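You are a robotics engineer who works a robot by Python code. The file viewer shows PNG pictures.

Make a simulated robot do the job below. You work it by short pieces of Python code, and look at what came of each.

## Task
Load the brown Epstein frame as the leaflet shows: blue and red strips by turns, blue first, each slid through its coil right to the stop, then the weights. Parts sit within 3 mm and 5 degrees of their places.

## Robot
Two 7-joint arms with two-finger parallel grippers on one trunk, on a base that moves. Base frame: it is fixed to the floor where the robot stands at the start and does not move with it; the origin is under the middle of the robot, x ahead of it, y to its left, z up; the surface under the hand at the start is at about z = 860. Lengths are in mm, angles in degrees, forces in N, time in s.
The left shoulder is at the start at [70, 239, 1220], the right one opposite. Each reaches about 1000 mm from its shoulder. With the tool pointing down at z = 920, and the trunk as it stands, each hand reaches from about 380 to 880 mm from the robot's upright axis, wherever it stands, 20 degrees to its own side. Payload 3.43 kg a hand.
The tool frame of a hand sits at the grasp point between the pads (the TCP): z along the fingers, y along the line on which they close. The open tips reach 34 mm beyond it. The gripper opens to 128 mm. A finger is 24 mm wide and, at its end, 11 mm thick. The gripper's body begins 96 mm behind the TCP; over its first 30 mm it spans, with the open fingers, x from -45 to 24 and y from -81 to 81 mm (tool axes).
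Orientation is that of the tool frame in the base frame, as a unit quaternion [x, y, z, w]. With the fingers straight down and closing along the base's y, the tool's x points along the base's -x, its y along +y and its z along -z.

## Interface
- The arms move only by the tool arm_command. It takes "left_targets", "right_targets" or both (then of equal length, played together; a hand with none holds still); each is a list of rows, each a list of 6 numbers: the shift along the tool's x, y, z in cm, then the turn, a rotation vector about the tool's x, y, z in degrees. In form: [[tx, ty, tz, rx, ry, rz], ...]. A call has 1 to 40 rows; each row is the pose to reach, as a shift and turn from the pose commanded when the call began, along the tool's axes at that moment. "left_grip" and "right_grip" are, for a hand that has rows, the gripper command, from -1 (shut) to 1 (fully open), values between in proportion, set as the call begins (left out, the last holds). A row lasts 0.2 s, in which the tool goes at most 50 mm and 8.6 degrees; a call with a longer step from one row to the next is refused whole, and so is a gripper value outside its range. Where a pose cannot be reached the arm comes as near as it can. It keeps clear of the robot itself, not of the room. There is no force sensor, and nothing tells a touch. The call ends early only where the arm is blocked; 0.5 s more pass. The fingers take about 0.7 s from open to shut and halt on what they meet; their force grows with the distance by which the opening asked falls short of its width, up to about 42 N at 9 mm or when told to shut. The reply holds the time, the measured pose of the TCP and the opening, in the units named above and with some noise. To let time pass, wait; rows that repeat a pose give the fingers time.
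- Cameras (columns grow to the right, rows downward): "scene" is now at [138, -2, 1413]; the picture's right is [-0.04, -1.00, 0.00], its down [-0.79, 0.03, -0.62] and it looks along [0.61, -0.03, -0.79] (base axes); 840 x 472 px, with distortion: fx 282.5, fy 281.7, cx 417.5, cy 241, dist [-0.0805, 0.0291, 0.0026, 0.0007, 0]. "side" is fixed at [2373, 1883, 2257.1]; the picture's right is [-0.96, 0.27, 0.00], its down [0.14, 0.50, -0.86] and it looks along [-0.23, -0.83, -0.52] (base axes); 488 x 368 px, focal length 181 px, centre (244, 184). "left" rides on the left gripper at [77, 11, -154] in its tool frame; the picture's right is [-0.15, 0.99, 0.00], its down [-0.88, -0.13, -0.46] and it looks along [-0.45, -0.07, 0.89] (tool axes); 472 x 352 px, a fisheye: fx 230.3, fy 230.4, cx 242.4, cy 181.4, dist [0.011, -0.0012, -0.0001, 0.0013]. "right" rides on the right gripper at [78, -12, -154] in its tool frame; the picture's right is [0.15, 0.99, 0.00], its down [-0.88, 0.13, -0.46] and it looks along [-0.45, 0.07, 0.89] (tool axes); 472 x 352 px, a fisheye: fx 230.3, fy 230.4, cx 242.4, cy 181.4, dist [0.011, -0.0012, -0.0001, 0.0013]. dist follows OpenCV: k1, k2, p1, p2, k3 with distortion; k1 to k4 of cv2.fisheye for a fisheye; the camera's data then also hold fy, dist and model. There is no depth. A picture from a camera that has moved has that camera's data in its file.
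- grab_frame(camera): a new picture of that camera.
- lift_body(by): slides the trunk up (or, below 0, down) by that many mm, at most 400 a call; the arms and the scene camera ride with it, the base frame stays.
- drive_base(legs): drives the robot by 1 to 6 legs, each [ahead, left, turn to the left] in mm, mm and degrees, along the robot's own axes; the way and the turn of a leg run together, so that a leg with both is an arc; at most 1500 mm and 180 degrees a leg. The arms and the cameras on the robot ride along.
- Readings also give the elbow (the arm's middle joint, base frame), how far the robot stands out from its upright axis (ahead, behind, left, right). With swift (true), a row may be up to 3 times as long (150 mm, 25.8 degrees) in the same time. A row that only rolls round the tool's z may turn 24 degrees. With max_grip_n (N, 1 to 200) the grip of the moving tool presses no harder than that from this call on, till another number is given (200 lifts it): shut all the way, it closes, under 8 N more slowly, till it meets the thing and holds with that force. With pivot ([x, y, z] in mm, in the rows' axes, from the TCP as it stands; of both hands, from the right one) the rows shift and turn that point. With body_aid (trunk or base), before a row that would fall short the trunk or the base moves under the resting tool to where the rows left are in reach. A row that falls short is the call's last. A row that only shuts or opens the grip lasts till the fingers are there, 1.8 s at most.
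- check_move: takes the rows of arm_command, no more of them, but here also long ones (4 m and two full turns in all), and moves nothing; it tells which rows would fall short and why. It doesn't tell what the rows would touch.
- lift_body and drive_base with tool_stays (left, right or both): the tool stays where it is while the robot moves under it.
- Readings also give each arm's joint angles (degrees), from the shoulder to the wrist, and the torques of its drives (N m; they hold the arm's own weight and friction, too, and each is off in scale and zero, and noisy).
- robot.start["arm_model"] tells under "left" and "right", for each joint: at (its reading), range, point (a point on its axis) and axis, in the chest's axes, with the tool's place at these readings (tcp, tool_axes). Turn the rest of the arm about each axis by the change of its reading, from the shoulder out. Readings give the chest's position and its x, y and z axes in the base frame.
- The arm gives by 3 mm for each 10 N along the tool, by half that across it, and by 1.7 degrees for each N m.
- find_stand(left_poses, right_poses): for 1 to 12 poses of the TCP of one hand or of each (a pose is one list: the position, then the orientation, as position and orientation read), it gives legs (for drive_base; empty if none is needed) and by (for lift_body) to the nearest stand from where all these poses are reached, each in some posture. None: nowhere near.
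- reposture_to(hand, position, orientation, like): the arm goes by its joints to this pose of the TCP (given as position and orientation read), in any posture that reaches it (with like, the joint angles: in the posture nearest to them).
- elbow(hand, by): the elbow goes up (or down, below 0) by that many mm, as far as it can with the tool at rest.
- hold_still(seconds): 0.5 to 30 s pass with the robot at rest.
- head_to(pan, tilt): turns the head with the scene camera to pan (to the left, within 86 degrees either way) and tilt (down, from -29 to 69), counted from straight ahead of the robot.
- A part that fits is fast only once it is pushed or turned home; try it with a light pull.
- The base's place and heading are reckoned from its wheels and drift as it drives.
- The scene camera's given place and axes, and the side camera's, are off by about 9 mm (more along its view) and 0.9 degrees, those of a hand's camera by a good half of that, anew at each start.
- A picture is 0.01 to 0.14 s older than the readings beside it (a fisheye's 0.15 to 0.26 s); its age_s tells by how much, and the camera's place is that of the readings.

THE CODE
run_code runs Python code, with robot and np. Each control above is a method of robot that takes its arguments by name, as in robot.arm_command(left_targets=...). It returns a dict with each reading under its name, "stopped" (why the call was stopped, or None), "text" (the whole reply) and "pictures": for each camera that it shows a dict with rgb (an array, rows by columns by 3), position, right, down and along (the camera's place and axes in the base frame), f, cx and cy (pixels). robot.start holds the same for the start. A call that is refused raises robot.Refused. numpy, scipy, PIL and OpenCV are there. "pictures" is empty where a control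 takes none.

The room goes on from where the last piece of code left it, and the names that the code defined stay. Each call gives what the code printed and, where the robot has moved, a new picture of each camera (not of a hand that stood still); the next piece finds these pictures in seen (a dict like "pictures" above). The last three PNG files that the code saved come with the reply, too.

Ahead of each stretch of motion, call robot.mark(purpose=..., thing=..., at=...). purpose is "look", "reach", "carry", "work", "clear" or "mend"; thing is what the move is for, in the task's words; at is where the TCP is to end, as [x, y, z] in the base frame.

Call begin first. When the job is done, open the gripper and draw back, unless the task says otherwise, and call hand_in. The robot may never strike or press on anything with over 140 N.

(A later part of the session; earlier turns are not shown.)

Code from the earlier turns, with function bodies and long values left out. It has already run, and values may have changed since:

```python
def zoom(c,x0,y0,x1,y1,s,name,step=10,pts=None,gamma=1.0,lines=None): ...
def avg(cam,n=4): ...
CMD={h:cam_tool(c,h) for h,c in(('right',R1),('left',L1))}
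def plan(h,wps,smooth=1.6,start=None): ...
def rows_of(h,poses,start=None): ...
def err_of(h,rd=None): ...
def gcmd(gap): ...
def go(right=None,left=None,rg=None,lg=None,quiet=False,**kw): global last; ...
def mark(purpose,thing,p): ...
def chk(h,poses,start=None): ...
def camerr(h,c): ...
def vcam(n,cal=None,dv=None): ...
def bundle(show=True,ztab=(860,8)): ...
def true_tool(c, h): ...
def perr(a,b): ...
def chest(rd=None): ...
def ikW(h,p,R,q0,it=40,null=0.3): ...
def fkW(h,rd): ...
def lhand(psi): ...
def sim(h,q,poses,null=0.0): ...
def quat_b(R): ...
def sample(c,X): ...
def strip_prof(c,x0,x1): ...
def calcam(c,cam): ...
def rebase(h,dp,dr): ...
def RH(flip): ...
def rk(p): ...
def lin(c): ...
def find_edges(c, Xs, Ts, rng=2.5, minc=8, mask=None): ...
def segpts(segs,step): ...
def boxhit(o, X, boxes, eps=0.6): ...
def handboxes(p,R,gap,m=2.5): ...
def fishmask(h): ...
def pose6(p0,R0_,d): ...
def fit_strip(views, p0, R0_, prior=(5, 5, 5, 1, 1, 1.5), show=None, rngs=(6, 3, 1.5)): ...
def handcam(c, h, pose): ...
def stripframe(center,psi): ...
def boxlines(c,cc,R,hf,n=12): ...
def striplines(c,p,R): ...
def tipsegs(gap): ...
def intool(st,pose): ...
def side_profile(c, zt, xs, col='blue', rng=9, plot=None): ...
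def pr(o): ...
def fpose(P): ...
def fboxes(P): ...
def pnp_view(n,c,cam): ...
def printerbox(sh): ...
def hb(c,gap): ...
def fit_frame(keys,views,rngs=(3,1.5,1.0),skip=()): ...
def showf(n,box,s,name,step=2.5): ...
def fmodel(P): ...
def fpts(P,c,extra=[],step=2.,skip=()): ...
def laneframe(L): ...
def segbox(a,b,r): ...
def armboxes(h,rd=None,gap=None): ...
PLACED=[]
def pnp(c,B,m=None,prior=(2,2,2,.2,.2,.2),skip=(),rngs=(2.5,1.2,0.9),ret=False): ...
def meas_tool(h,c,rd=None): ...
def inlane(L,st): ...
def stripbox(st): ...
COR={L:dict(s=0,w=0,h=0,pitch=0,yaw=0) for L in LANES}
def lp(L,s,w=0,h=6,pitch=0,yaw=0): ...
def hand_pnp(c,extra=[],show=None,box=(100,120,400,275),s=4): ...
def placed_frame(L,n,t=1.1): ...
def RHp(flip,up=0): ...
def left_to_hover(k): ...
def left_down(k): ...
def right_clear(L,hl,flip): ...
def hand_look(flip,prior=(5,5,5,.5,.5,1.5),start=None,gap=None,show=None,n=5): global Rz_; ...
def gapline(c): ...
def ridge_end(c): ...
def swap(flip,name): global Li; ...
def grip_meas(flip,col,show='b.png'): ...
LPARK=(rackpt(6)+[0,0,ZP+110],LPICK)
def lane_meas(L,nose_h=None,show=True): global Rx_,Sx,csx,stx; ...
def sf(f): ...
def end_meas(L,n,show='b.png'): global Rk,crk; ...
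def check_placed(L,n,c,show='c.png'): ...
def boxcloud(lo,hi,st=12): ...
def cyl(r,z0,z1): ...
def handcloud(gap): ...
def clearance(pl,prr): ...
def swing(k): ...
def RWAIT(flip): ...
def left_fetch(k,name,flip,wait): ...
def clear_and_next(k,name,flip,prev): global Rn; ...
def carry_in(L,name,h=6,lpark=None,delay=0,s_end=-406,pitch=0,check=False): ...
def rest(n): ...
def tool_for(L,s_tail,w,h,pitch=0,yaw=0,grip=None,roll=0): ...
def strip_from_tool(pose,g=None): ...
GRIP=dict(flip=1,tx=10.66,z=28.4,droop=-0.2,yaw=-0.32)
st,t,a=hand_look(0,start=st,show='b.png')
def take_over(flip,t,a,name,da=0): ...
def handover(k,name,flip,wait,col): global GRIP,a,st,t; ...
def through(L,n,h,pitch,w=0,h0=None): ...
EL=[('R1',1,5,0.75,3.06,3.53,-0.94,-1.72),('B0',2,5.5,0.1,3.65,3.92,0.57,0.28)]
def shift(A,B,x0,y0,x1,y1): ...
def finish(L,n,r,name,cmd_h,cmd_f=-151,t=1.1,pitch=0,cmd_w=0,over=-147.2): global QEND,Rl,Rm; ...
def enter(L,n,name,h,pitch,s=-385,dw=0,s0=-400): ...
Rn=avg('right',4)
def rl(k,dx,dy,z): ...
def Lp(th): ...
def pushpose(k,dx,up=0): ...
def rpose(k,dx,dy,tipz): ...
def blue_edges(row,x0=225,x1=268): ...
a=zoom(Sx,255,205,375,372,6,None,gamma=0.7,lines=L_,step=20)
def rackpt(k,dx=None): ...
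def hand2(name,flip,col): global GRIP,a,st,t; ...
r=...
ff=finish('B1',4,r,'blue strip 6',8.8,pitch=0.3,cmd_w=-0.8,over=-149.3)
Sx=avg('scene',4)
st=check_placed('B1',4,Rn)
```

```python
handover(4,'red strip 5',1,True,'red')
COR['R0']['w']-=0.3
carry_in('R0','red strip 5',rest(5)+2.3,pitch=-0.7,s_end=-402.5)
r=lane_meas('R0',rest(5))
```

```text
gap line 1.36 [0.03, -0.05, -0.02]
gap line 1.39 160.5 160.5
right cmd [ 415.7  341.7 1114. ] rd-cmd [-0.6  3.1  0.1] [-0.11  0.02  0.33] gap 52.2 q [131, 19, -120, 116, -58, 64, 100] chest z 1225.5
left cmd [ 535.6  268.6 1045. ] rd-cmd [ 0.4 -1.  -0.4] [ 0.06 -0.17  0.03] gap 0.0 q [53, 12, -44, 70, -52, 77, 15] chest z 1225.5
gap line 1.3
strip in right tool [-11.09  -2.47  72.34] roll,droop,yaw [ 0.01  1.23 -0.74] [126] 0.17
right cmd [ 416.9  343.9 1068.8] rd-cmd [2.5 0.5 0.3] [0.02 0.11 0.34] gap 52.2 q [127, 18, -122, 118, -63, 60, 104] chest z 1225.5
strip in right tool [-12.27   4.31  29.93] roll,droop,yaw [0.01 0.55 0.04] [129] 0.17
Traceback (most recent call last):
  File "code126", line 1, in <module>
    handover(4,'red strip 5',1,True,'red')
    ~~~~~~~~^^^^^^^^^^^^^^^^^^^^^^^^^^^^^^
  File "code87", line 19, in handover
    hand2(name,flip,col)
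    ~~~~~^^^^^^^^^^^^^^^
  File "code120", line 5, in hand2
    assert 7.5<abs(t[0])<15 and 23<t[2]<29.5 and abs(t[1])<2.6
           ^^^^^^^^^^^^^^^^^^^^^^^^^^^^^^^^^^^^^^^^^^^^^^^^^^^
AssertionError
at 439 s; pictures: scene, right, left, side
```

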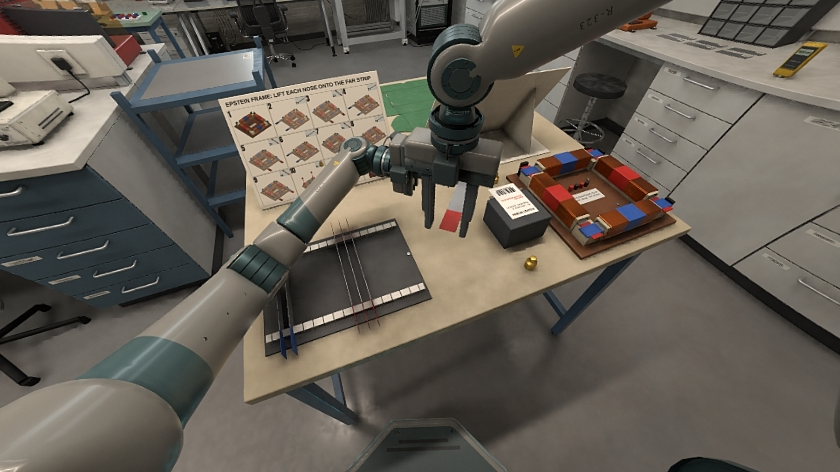

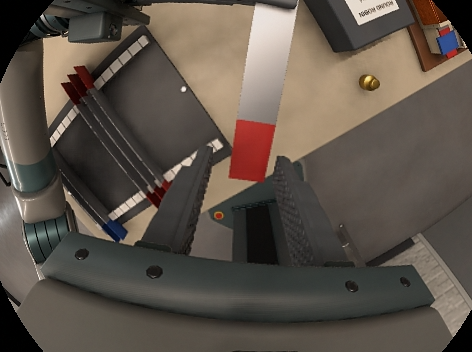

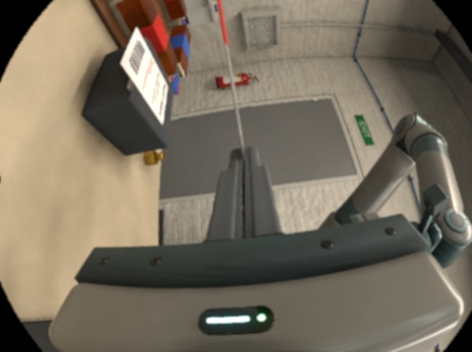

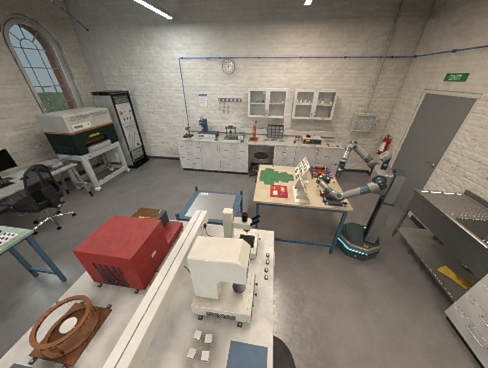

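```python
def trim(flip):
    global st,t,a
    p,R=CMD['right']; sg=-1 if flip else 1
    go(right=plan('right',[(p+R@[0.5*(t[0]-sg*10.5),0.75*t[1],0.8*(t[2]-27.3)],R,3)],1))
    st,t,a=hand_look(flip)
def okgrip(): return 7.5<abs(t[0])<15 and 23<t[2]<29.5 and abs(t[1])<2.6
def hand3(name,flip,col):
    global GRIP,st,t,a
    if not okgrip(): trim(flip)
    assert okgrip()
    swap(flip,name); t,a=grip_meas(flip,col,show=None)
    GRIP=dict(flip=flip,tx=abs(t[0]),z=t[2]+0.9,droop=-0.2 if flip else -0.05,yaw=a[2]); print(GRIP)
def hand2(name,flip,col):
    global GRIP,st,t,a
    assert abs(t[1])<8.5 and abs(abs(t[0])-10.5)<10 and 66<t[2]<78
    t=t*[1,0.6,1] if abs(t[1])<4 else t-[0,np.sign(t[1])*1.5,0]
    st,t,a=take_over(flip,t,a,name,da=0 if flip else 1.0)
    hand3(name,flip,col)
hand3('red strip 5',1,'red')
COR['R0']['w']-=0.3
carry_in('R0','red strip 5',rest(5)+2.3,pitch=-0.7,s_end=-402.5)
r=lane_meas('R0',rest(5))
```

```text
right cmd [ 414.1  342.  1066.7] rd-cmd [ 1.4  0.8 -1.5] [0.   0.   0.24] gap 52.2 q [127, 18, -123, 118, -64, 59, 105] chest z 1225.5
strip in right tool [-9.93  2.06 24.42] roll,droop,yaw [0.01 0.71 0.08] [126] 0.15
gap 29.1
strip in right tool [-9.92  0.35 23.81] roll,droop,yaw [ 0.02  0.49 -0.03] [111] 0.17
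[(110.0, -1.42, 31.0), (120.0, -1.43, 32.0), (130.0, -1.45, 32.0), (140.0, -1.54, 30.0), (-118.0, -0.75, 12.0), (-124.0, -0.92, 18.0)]
raw droop in left view 0.15 (array([ 1.57, -0.81, -0.61]), array([ 0.015, -0.141,  0.359])) (array([ 0.28,  1.65, -2.85]), array([0.157, 0.25 , 0.19 ]))
{'flip': 1, 'tx': np.float64(9.921034111874183), 'z': np.float64(24.709699409596986), 'droop': -0.2, 'yaw': np.float64(-0.03480517800835595)}
right cmd [122.6 -43.5 936. ] rd-cmd [ 0.7  0.1 -1.1] [ 0.32 -0.33  0.11] gap 29.1 q [117, 101, -124, 132, -98, 89, 13] chest z 1229.8
readings {'tail': [-404.94, 0.81, 9.36], 'nose': [-104.95, 1.37, 6.56], 'roll': 0.31}
scene    {'tail': [-403.02, 0.53, 9.6], 'nose': [-103.04, 0.96, 6.3], 'roll': 0.28} [248] 0.08 (1097, 0.15, [-0.08, 1.18, -0.08, 0.06, 0.04, -0.05])
   along the sight line, per mm of height: ds -0.57 dw 1.07
   nose if resting [-102.9, 0.69, 6.05]
at 449 s; pictures: scene, right, left, side, a.png
```

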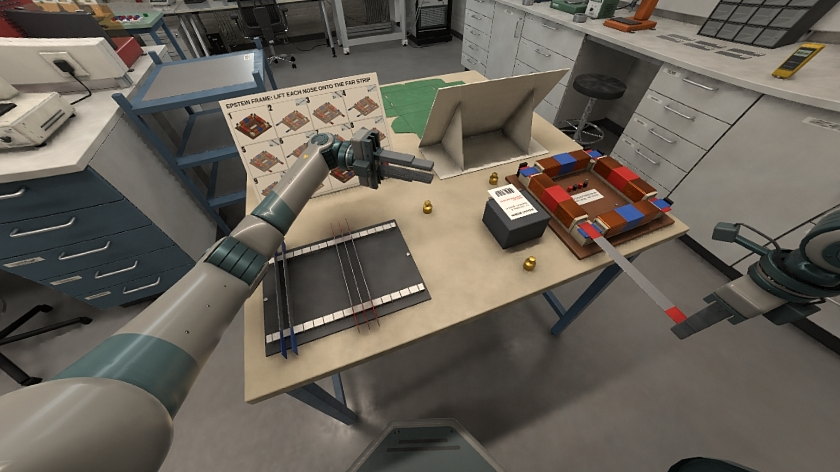

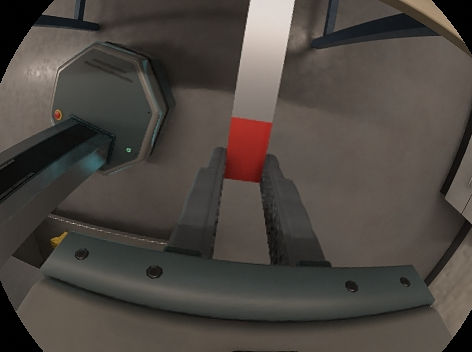

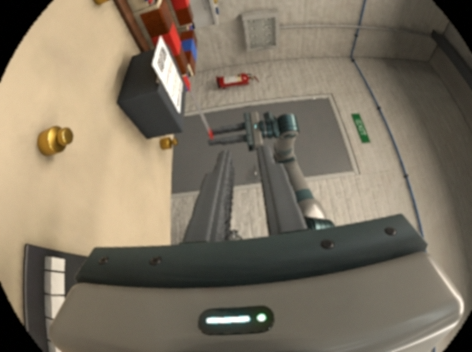

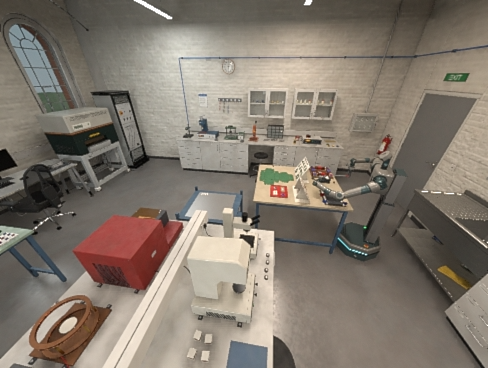

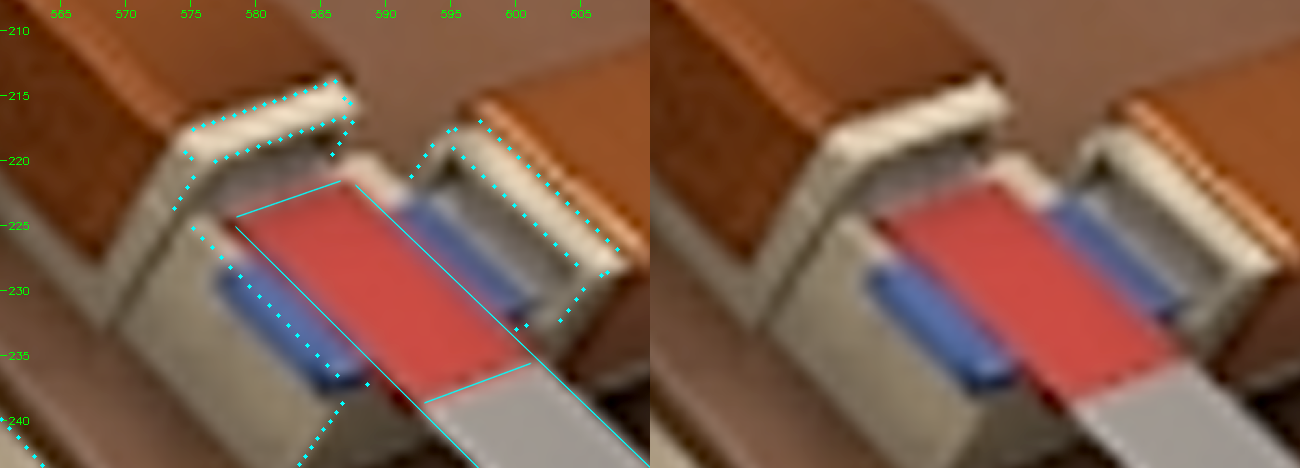

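```python
r=enter('R0',5,'red strip 5',8.3,-0.6,dw=-0.3)
r=through('R0',5,8.7,0.42,w=-0.4)
Sx=avg('scene',4); zoom(Sx,500,150,560,190,14,'a.png',gamma=0.8,step=0)
```

```text
right cmd [140.1 -43.4 936. ] rd-cmd [ 1.4 -0.1 -0.3] [ 0.32 -0.23  0.11] gap 29.1 q [116, 98, -124, 131, -98, 87, 14] chest z 1229.7
readings {'tail': [-386.76, -0.48, 8.98], 'nose': [-86.77, 0.41, 6.3], 'roll': 0.28}
scene    {'tail': [-384.77, -0.48, 8.87], 'nose': [-84.78, 0.37, 6.14], 'roll': -0.49} [229] 0.06 (1091, 0.14, [-0.21, 1.16, 0.05, 0.07, 0.05, -0.05])
   along the sight line, per mm of height: ds -0.61 dw 1.07
right cmd [351.7 -39.4 936.5] rd-cmd [ 1.1  0.5 -3.1] [0.28 0.32 0.11] gap 29.1 q [106, 66, -120, 107, -88, 74, 20] chest z 1224.5
(440, 0.21, [0.73, -2.1, -0.16, -0.06, -0.13, -0.01]) (array([ 1.55, -0.46, -4.04]), array([0.37, 0.3 , 0.09])) {'tail': [-174.0, -0.75, 6.71], 'nose': [126.0, -0.13, 6.33], 'roll': 0.38}
at 454 s; pictures: scene, right, side, b.png, a.png
```

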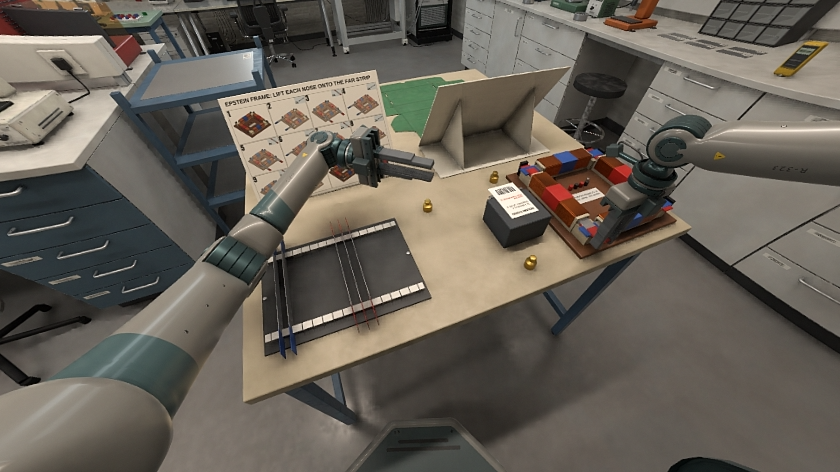

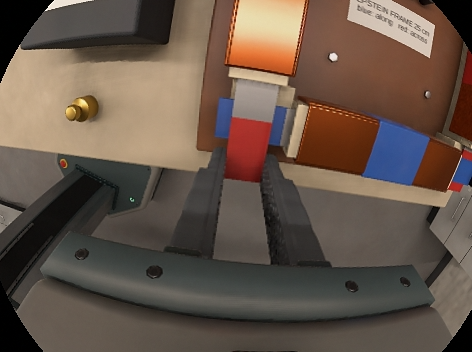

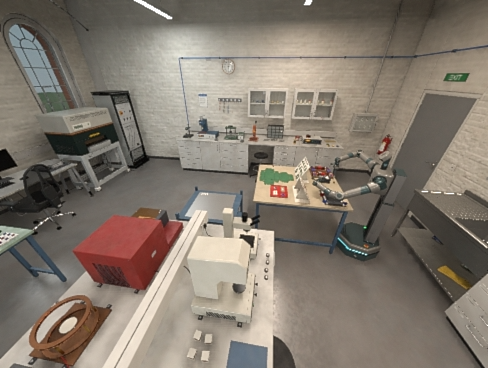

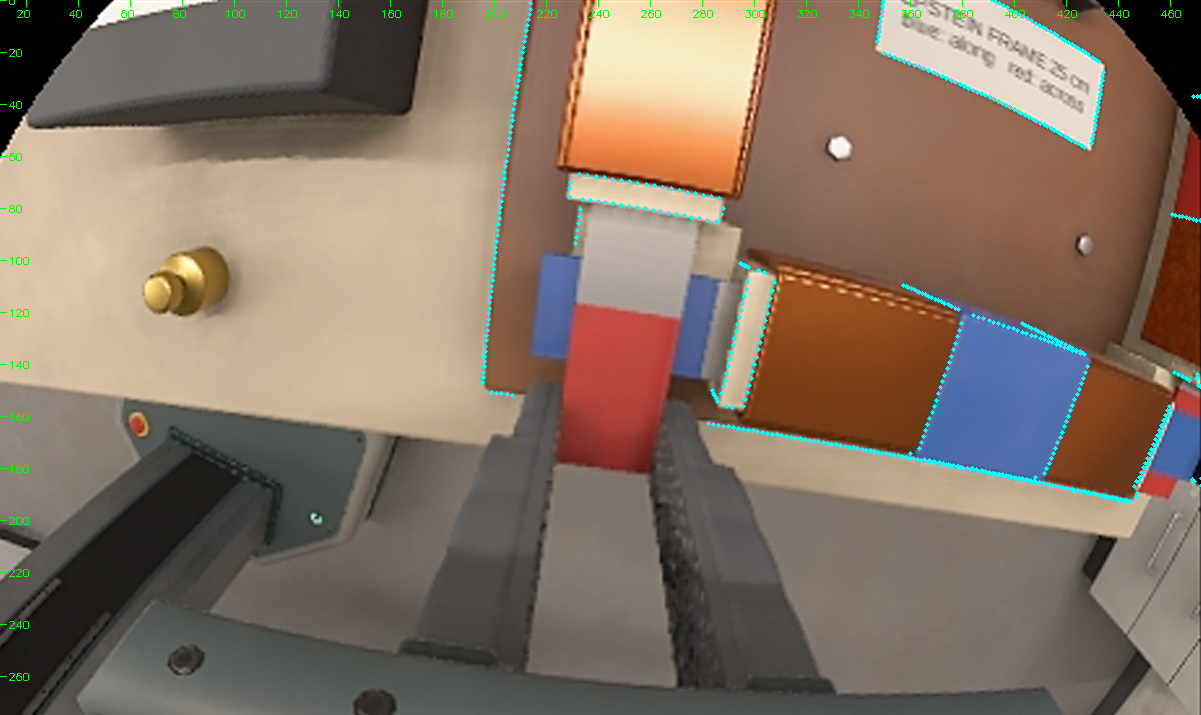

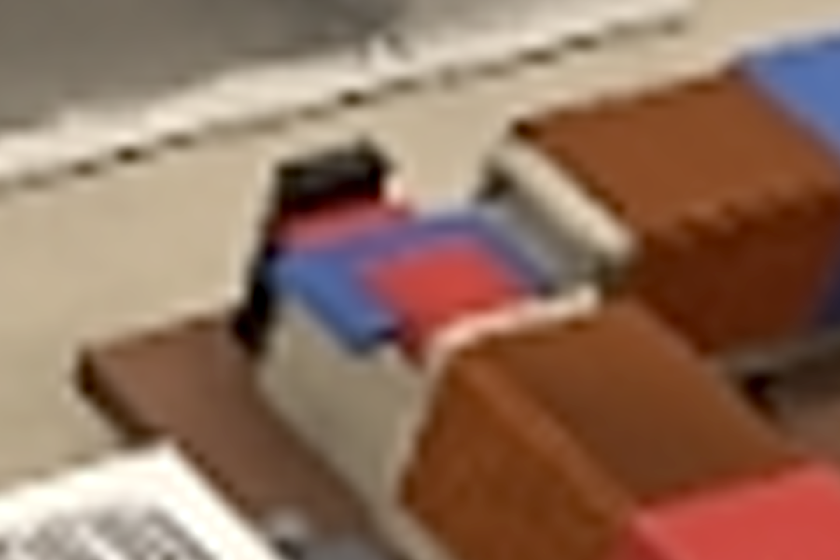

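```python
EL.append(('R0',5,8.7,0.42,6.71,6.33,-0.75+.4,-0.13+.4))
ff=finish('R0',5,r,'red strip 5',8.7,pitch=0.45,cmd_w=-0.4,over=-148)
Sx=avg('scene',4); zoom(Sx,500,150,560,190,14,'a.png',gamma=0.8,step=0)
assert -150.7<ff<-148
clear_and_next(5,'red strip 6',1,'red strip 5')
st=check_placed('R0',5,Rn); PLACED.append(stripbox(placed_frame('R0',5)))
```

```text
ds -1.08 dw 0.35 hl 9.04
right cmd [355.7 -38.6 936.9] rd-cmd [ 0.1  0.4 -2.2] [ 0.31  0.24 -0.05] gap 3.9 q [105, 65, -119, 107, -88, 74, 20] chest z 1224.5
[18.64, -8.44, 10.59, -1.32, -0.59, -0.92, 0.02]
finger front at s = -150.05 (461, 0.23)
right cmd [ 318.2  279.9 1114. ] rd-cmd [ 2.4  1.1 -1.6] [ 0.2  -0.26  0.24] gap 52.3 q [125, 37, -108, 134, -67, 75, 110] chest z 1227.1
left cmd [505.7 510.7 900.5] rd-cmd [ 2.3 -0.1 -0.9] [ 0.08 -0.34 -0.08] gap 7.9 q [72, 35, -81, 116, -105, 95, 99] chest z 1227.1
placed R0 5 {'tail': [-149.83, -0.84, 6.05], 'nose': [150.17, -0.62, 6.05], 'roll': -0.0} [59] 0.11 (717, 0.14)
at 465 s; pictures: scene, right, left, side, a.png, c.png
```

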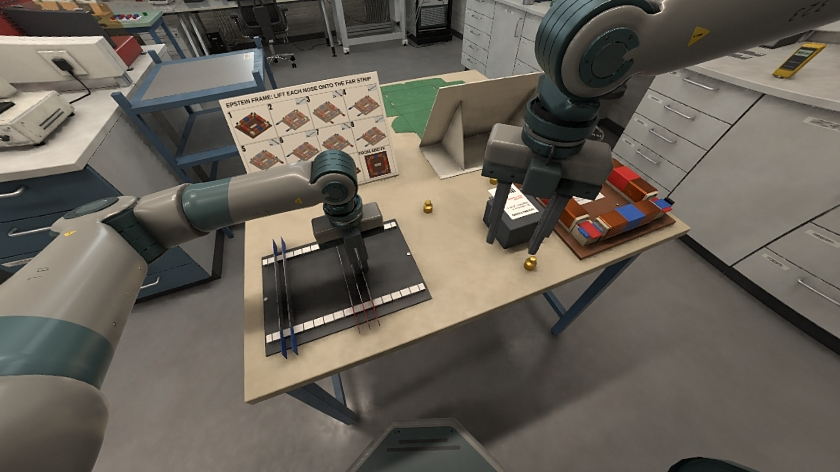

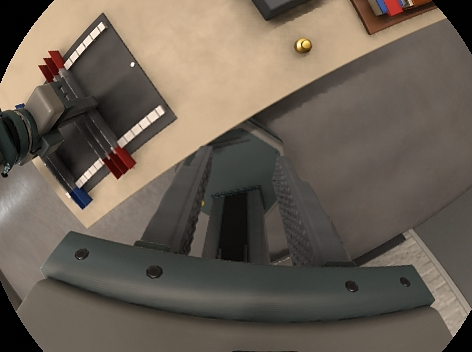

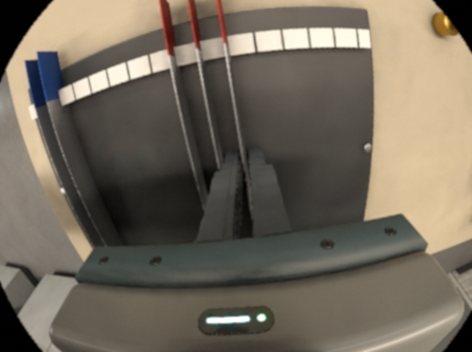

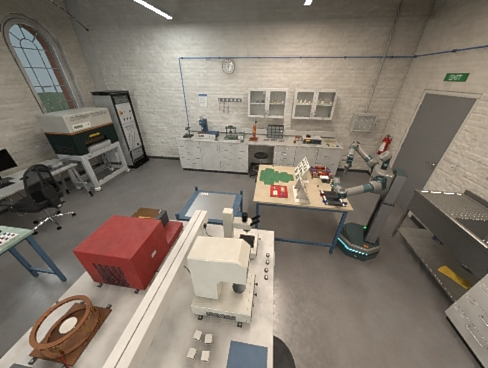

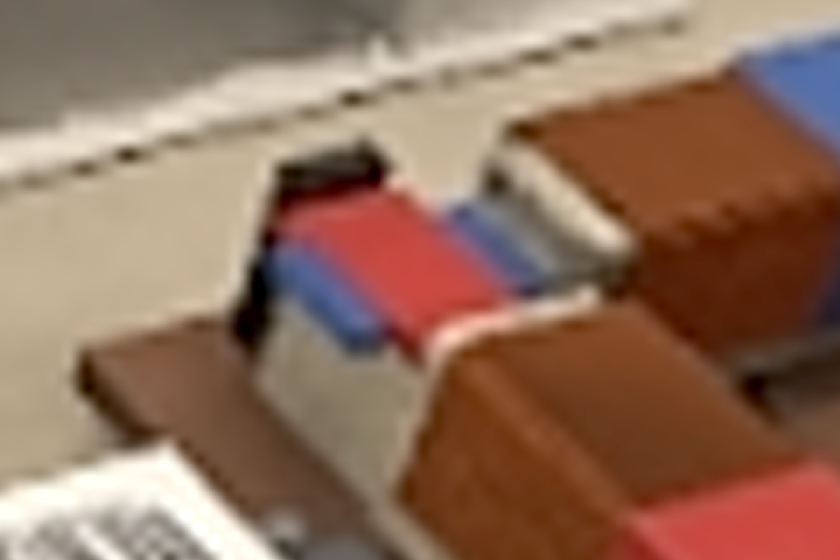

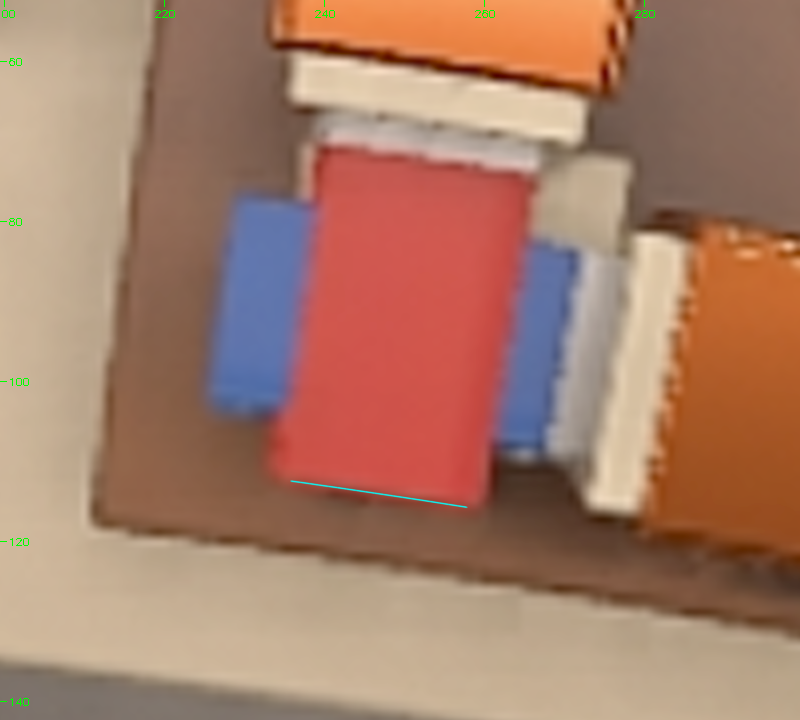

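```python
handover(5,'red strip 6',1,True,'red')
print(COR)
carry_in('R1','red strip 6',rest(5)+3.0,pitch=-0.65,s_end=-403)
r=lane_meas('R1',rest(5))
```

```text
gap line 1.36 [0.04, 0.1, 0.0]
gap line 1.38 161.5 161.5
right cmd [ 415.7  341.7 1114. ] rd-cmd [ 1.1  0.4 -0.7] [ 0.2  -0.26  0.24] gap 52.3 q [120, 24, -107, 116, -66, 75, 107] chest z 1227.5
left cmd [ 535.6  268.6 1045. ] rd-cmd [-0.2 -0.4  0.9] [ 0.13 -0.26  0.28] gap 0.0 q [52, 12, -43, 70, -54, 77, 15] chest z 1227.5
gap line 1.31
strip in right tool [-12.5   -2.16  71.31] roll,droop,yaw [-0.    0.84 -0.74] [128] 0.14
right cmd [ 415.   344.  1069.5] rd-cmd [ 1.   1.4 -0.2] [ 0.1  -0.13  0.25] gap 52.3 q [117, 23, -109, 118, -72, 72, 110] chest z 1227.5
strip in right tool [-10.71   0.08  29.05] roll,droop,yaw [-0.01  0.71  0.12] [127] 0.17
gap 28.9
strip in right tool [-10.39   0.41  26.95] roll,droop,yaw [-0.    0.65  0.05] [110] 0.15
[(110.0, -1.89, 31.0), (120.0, -1.9, 32.0), (130.0, -1.95, 33.0), (140.0, -2.05, 29.0), (-118.0, -1.24, 18.0), (-124.0, -1.26, 17.0)]
raw droop in left view 0.16 (array([3.07, 0.33, 1.83]), array([ 0.199, -0.266,  0.26 ])) (array([-1.18,  0.08, -1.09]), array([0.433, 0.062, 0.116]))
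{'flip': 1, 'tx': np.float64(10.392884127037869), 'z': np.float64(27.854607563531676), 'droop': -0.2, 'yaw': np.float64(0.04597529615353382)}
{'B0': {'s': 2, 'w': -1.5999999999999999, 'h': 1.3, 'pitch': 0.55, 'yaw': 0.01999999999999999}, 'B1': {'s': 2, 'w': -0.8999999999999999, 'h': 1.3, 'pitch': 0.55, 'yaw': -0.12000000000000002}, 'R0': {'s': -2.5, 'w': 0.0, 'h': 2.0, 'pitch': -0.2, 'yaw': 0.03}, 'R1': {'s': -2.5, 'w': -1.0, 'h': 2.0, 'pitch': -0.2, 'yaw': -0.05}}
right cmd [ 127.9 -294.8  939.8] rd-cmd [ 1.   2.1 -2.2] [ 0.28 -0.64 -0.09] gap 28.9 q [114, 93, -120, 84, -91, 84, -27] chest z 1224.1
readings {'tail': [-404.34, 1.2, 8.61], 'nose': [-104.34, 0.75, 7.84], 'roll': 0.3}
scene    {'tail': [-402.01, 1.22, 8.59], 'nose': [-102.02, 1.87, 5.9], 'roll': -3.53} [200] 0.18 (1104, 0.14, [-0.41, 1.0, 0.21, 0.06, 0.06, -0.04])
   along the sight line, per mm of height: ds -0.58 dw 1.57
   nose if resting [-102.11, 2.11, 6.05]
at 484 s; pictures: scene, right, left, side, a.png
```

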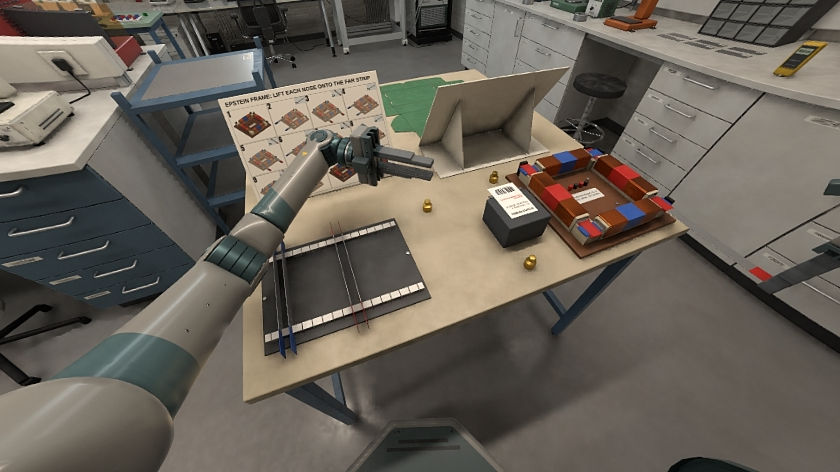

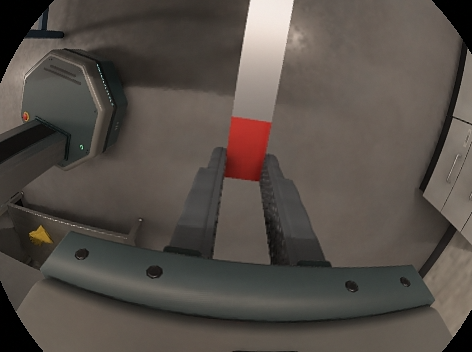

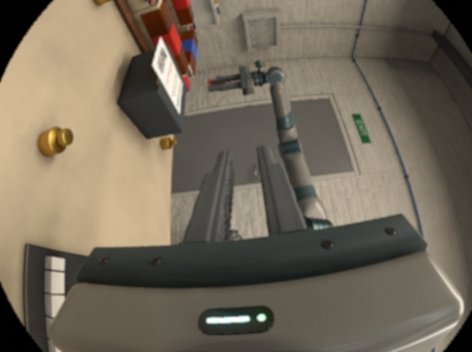

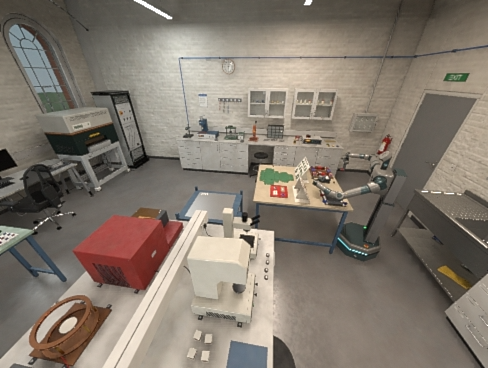

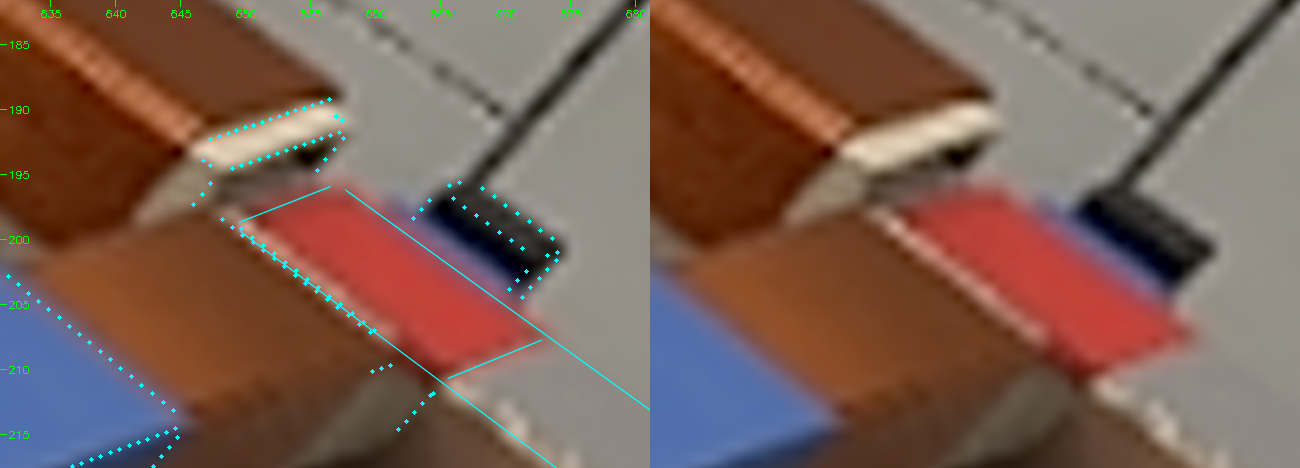

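```python
r=enter('R1',5,'red strip 6',9.0,-0.55,dw=-0.9,s0=-400.5)
r=through('R1',5,10.2,0.8,w=1.4)
Sx=avg('scene',4); zoom(Sx,570,135,630,175,14,'a.png',gamma=0.8,step=0)
```

```text
right cmd [ 145.8 -295.3  939.8] rd-cmd [ 0.2  0.4 -3.2] [ 0.28 -0.54  0.27] gap 28.9 q [113, 90, -121, 83, -89, 83, -27] chest z 1224.1
readings {'tail': [-387.35, -1.27, 7.4], 'nose': [-87.35, -0.16, 6.14], 'roll': 0.32}
scene    {'tail': [-384.24, -1.25, 7.44], 'nose': [-84.25, 0.12, 4.71], 'roll': -3.82} [185] 0.16 (1102, 0.14, [-0.33, 1.04, 0.22, 0.06, 0.06, -0.04])
   along the sight line, per mm of height: ds -0.61 dw 1.57
right cmd [ 356.7 -289.5  941.2] rd-cmd [ 0.7  1.8 -3.6] [ 0.09 -0.05 -0.09] gap 28.9 q [100, 62, -118, 58, -75, 76, -26] chest z 1227.9
(367, 0.19, [0.18, -2.02, 0.8, -0.17, 0.17, -0.09]) (array([ 1.88,  1.19, -4.53]), array([-0.03,  0.13,  0.1 ])) {'tail': [-174.06, 0.62, 7.7], 'nose': [125.93, 0.89, 10.15], 'roll': -0.03}
at 489 s; pictures: scene, right, side, b.png, a.png
```

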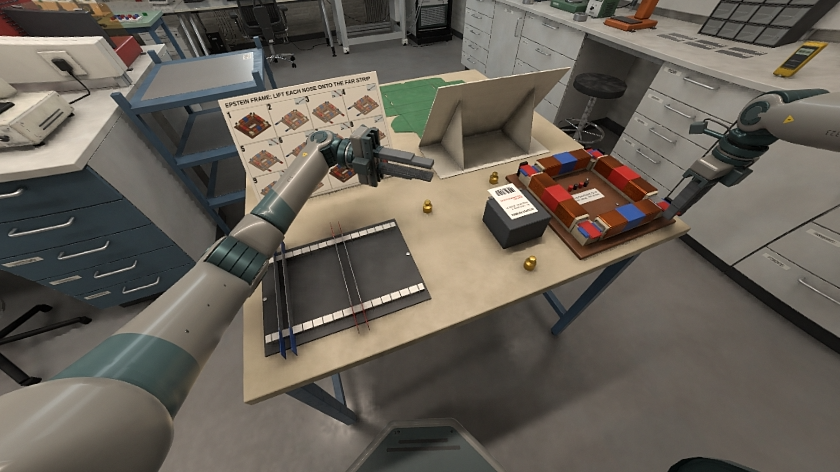

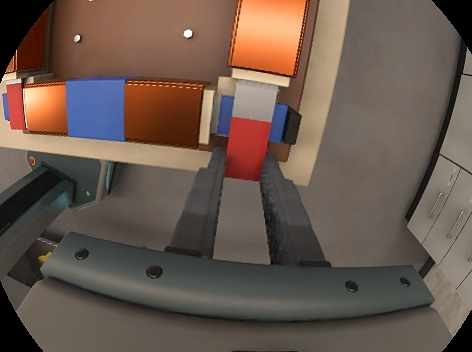

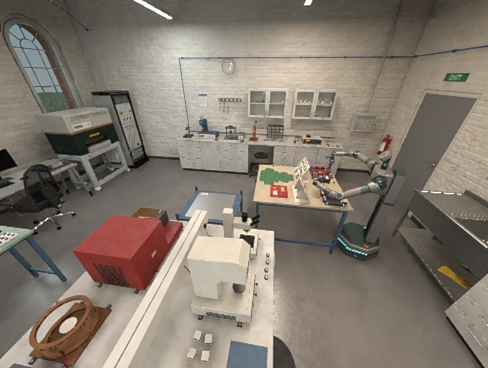

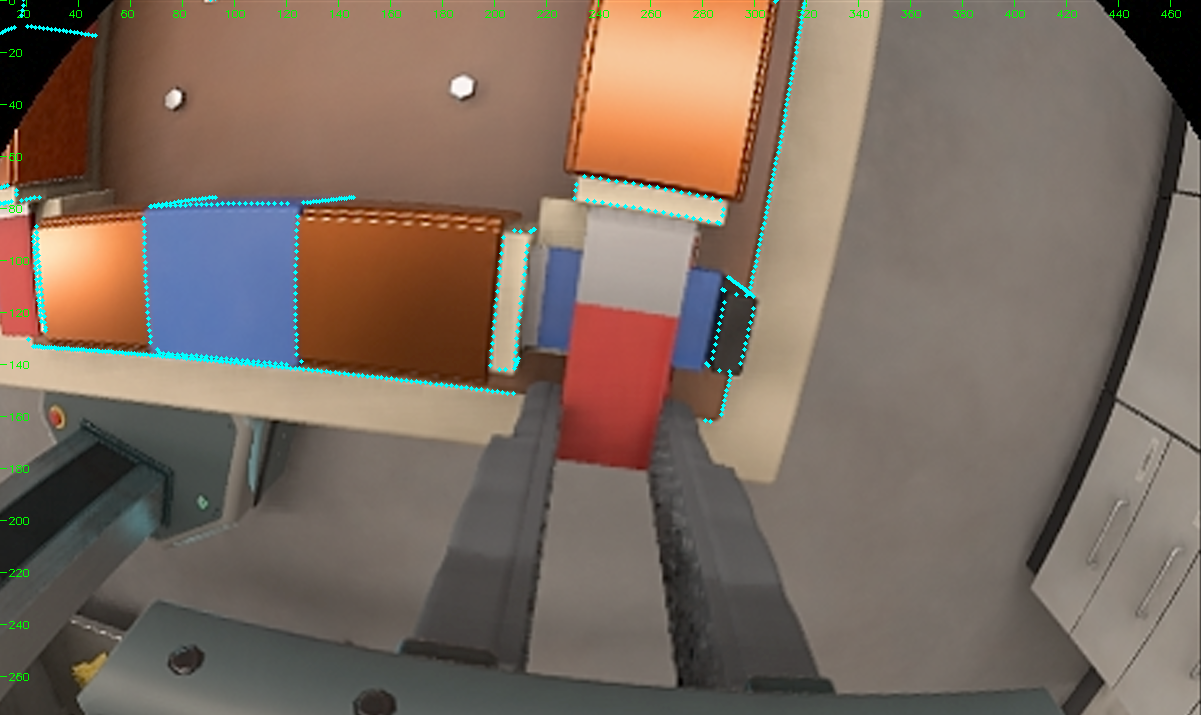

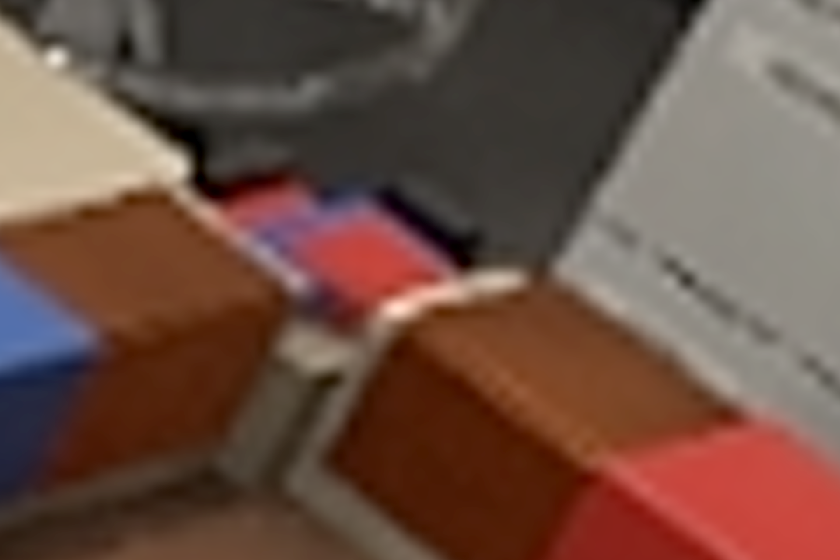

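```python
EL.append(('R1',5,10.2,0.8,7.7,10.15,0.62-1.4,0.89-1.4))
ff=finish('R1',5,r,'red strip 6',10.2,pitch=0.4,cmd_w=1.4,over=-147.9)
Sx=avg('scene',4); zoom(Sx,570,135,630,175,14,'a.png',gamma=0.8,step=0)
assert -150.7<ff<-148
COR['R1']['w']+=0.3
clear_and_next(13,'blue strip 7',0,'red strip 6')
st=check_placed('R1',5,Rn); PLACED.append(stripbox(placed_frame('R1',5)))
```

```text
ds -0.67 dw 0.78 hl 9.55
right cmd [ 360.7 -290.   940.5] rd-cmd [-1.6 -0.2 -1.7] [ 0.42  0.21 -0.16] gap 3.9 q [99, 61, -117, 56, -75, 77, -26] chest z 1226.8
[20.13, -8.23, 7.86, -1.68, 0.27, -0.97, 0.0]
finger front at s = -149.31 (405, 0.26)
right cmd [ 415.7  341.7 1114. ] rd-cmd [ 0.8 -0.  -0.7] [ 0.1  -0.13  0.33] gap 51.7 q [114, 25, -99, 116, -70, 82, -70] chest z 1227.2
left cmd [502.4 678.6 900.5] rd-cmd [-1.4 -2.   1. ] [ 0.05 -0.22 -0.08] gap 8.0 q [61, 58, -69, 129, -105, 96, 86] chest z 1227.2
placed R1 5 {'tail': [-149.74, -0.29, 6.05], 'nose': [150.26, -0.42, 6.05], 'roll': -0.0} [62] 0.11 (601, 0.16)
at 503 s; pictures: scene, right, left, side, a.png, c.png
```

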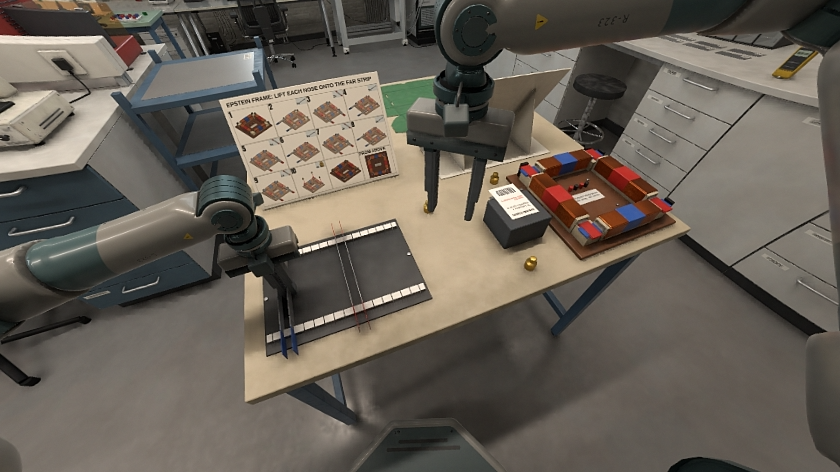

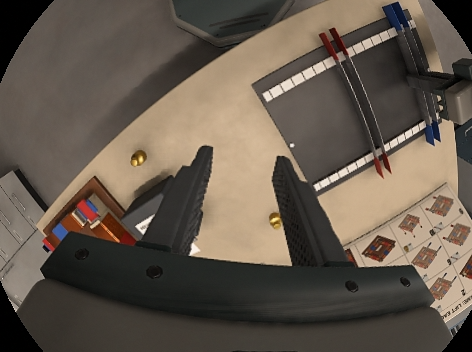

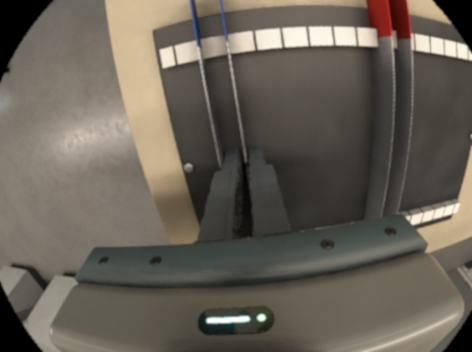

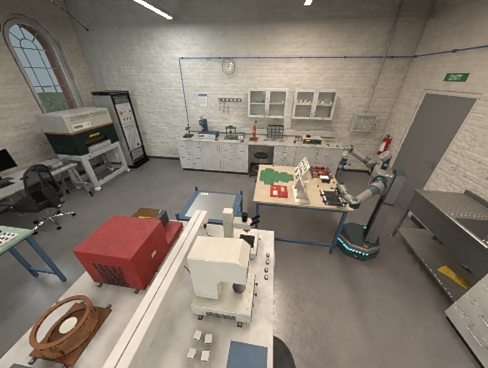

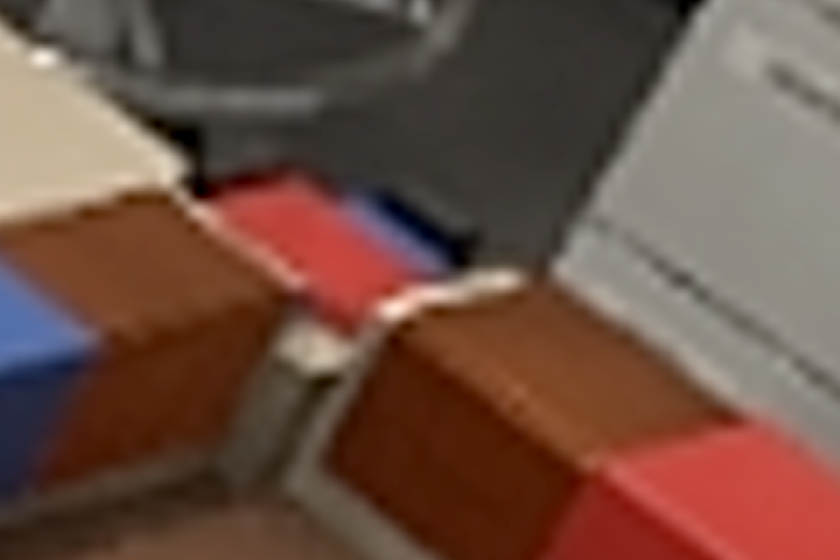

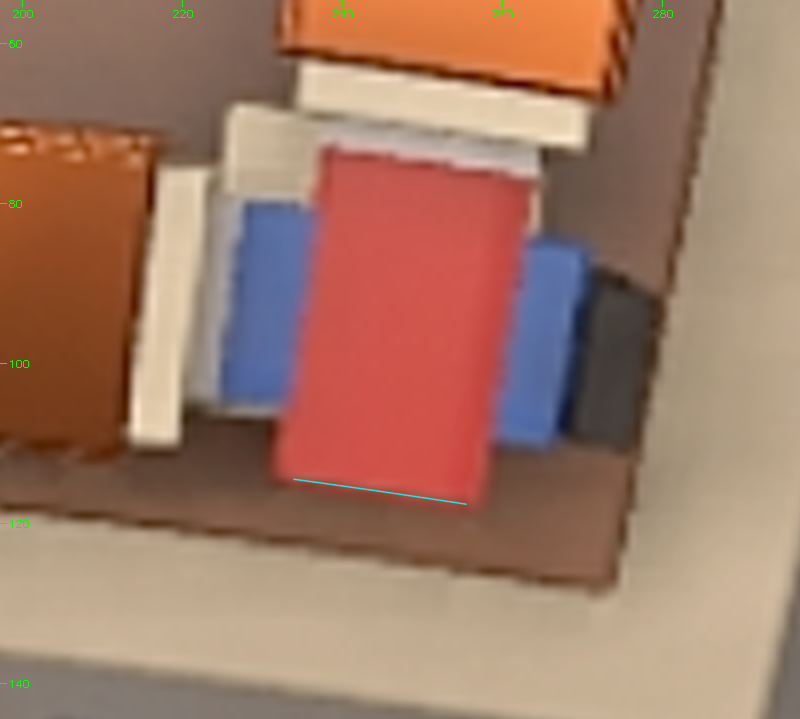

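```python
handover(13,'blue strip 7',0,False,'blue')
GRIP['yaw']=0.6*GRIP['yaw']-0.08
carry_in('B0','blue strip 7',rest(6)+1.8,pitch=-1.1,s_end=-404)
r=lane_meas('B0',rest(6))
```

```text
gap line 1.41 [-0.06, -0.2, -0.03]
gap line 1.34 160.5 159.5
left cmd [ 535.6  268.6 1045. ] rd-cmd [-1.1 -4.7  1.6] [ 0.46 -0.23 -0.01] gap 0.1 q [52, 11, -42, 70, -54, 77, 16] chest z 1226.5
gap line 1.32
strip in right tool [ 9.91 -3.6  71.19] roll,droop,yaw [-0.01  0.02 -0.39] [127] 0.19
right cmd [ 415.6  339.  1069.6] rd-cmd [ 0.3  0.5 -0.1] [ 0.1  -0.13 -0.16] gap 51.7 q [110, 25, -101, 118, -75, 79, -68] chest z 1226.5
strip in right tool [12.   -3.26 25.91] roll,droop,yaw [-0.01 -0.04  0.32] [104] 0.2
right cmd [ 413.4  337.6 1070.7] rd-cmd [ 2.2 -0.2 -1. ] [ 0.1  -0.13 -0.16] gap 51.7 q [110, 25, -101, 118, -75, 80, -68] chest z 1226.5
strip in right tool [11.6  -2.71 27.16] roll,droop,yaw [-0.01 -0.07  0.35] [104] 0.19
Traceback (most recent call last):
  File "code133", line 1, in <module>
    handover(13,'blue strip 7',0,False,'blue')
    ~~~~~~~~^^^^^^^^^^^^^^^^^^^^^^^^^^^^^^^^^^
  File "code87", line 19, in handover
    hand2(name,flip,col)
    ~~~~~^^^^^^^^^^^^^^^
  File "code127", line 18, in hand2
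    hand3(name,flip,col)
    ~~~~~^^^^^^^^^^^^^^^
  File "code127", line 10, in hand3
    assert okgrip()
           ~~~~~~^^
AssertionError
at 513 s; pictures: scene, right, left, side
```

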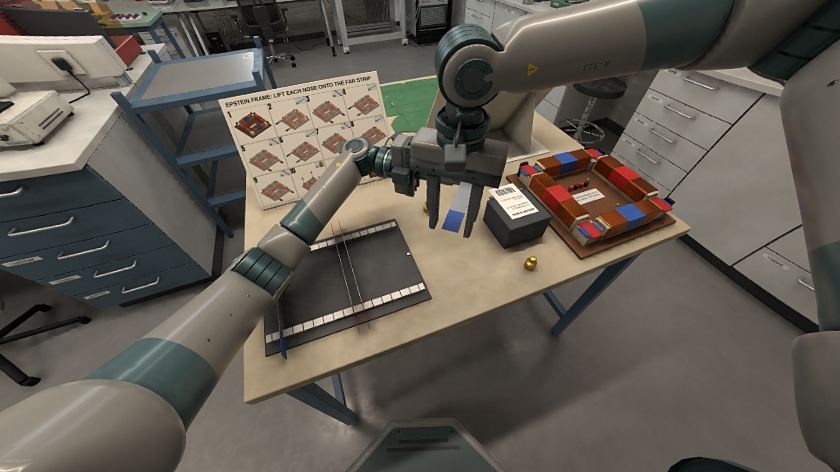

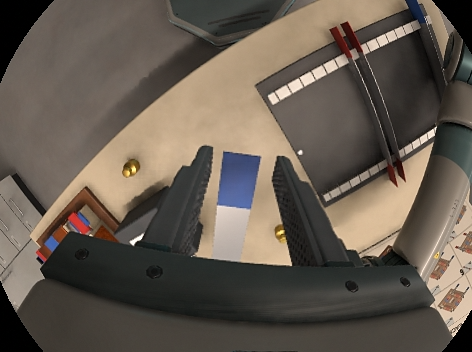

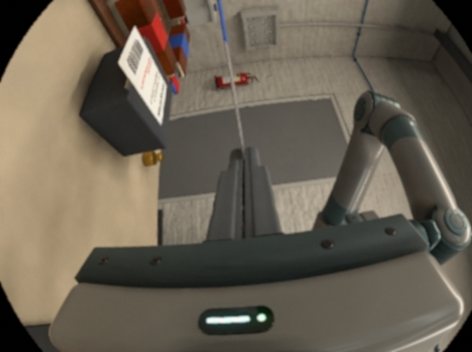

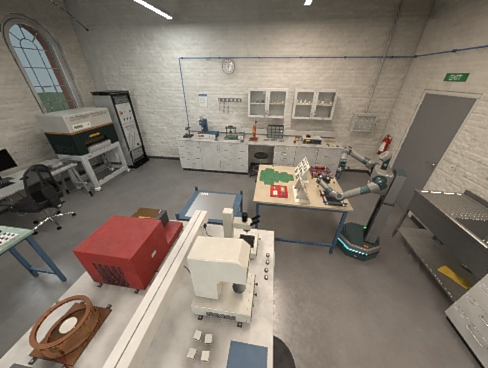

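```python
def okgrip(): return 7.5<abs(t[0])<15 and 23<t[2]<29.7 and abs(t[1])<3.0
hand3('blue strip 7',0,'blue')
GRIP['yaw']=0.6*GRIP['yaw']-0.08
carry_in('B0','blue strip 7',rest(6)+1.8,pitch=-1.1,s_end=-404)
r=lane_meas('B0',rest(6))
```

```text
gap 28.8
strip in right tool [12.16 -0.16 26.38] roll,droop,yaw [ 0.   -0.05 -0.03] [50] 0.16
[(110.0, 0.3, 27.0), (120.0, 0.24, 27.0), (130.0, 0.19, 26.0), (140.0, 0.06, 25.0), (-118.0, 0.71, 13.0), (-124.0, 0.75, 11.0)]
raw droop in left view 0.12 (array([ 2.41,  1.17, -1.22]), array([-0.067, -0.001, -0.027])) (array([ 2.32, -0.95, -1.08]), array([0.229, 0.03 , 0.035]))
{'flip': 0, 'tx': np.float64(12.15860112904998), 'z': np.float64(27.276395714703447), 'droop': -0.05, 'yaw': np.float64(-0.0307061543418373)}
right cmd [385.  226.3 938.5] rd-cmd [ 0.8  1.  -0.8] [-0.22  0.16  0.03] gap 28.8 q [103, 39, -116, 124, -91, 69, -27] chest z 1226.9
readings {'tail': [-402.05, -1.21, 9.3], 'nose': [-102.05, -0.64, 7.91], 'roll': -0.08}
scene    {'tail': [-402.61, -1.41, 9.26], 'nose': [-102.62, -0.97, 7.43], 'roll': -0.07} [103] 0.06 (385, 0.19, [0.14, 1.12, 0.77, 0.07, 0.06, -0.07])
   along the sight line, per mm of height: ds -1.12 dw -0.53
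   nose if resting [-102.31, -0.82, 7.15]
at 521 s; pictures: scene, right, left, side, a.png
```

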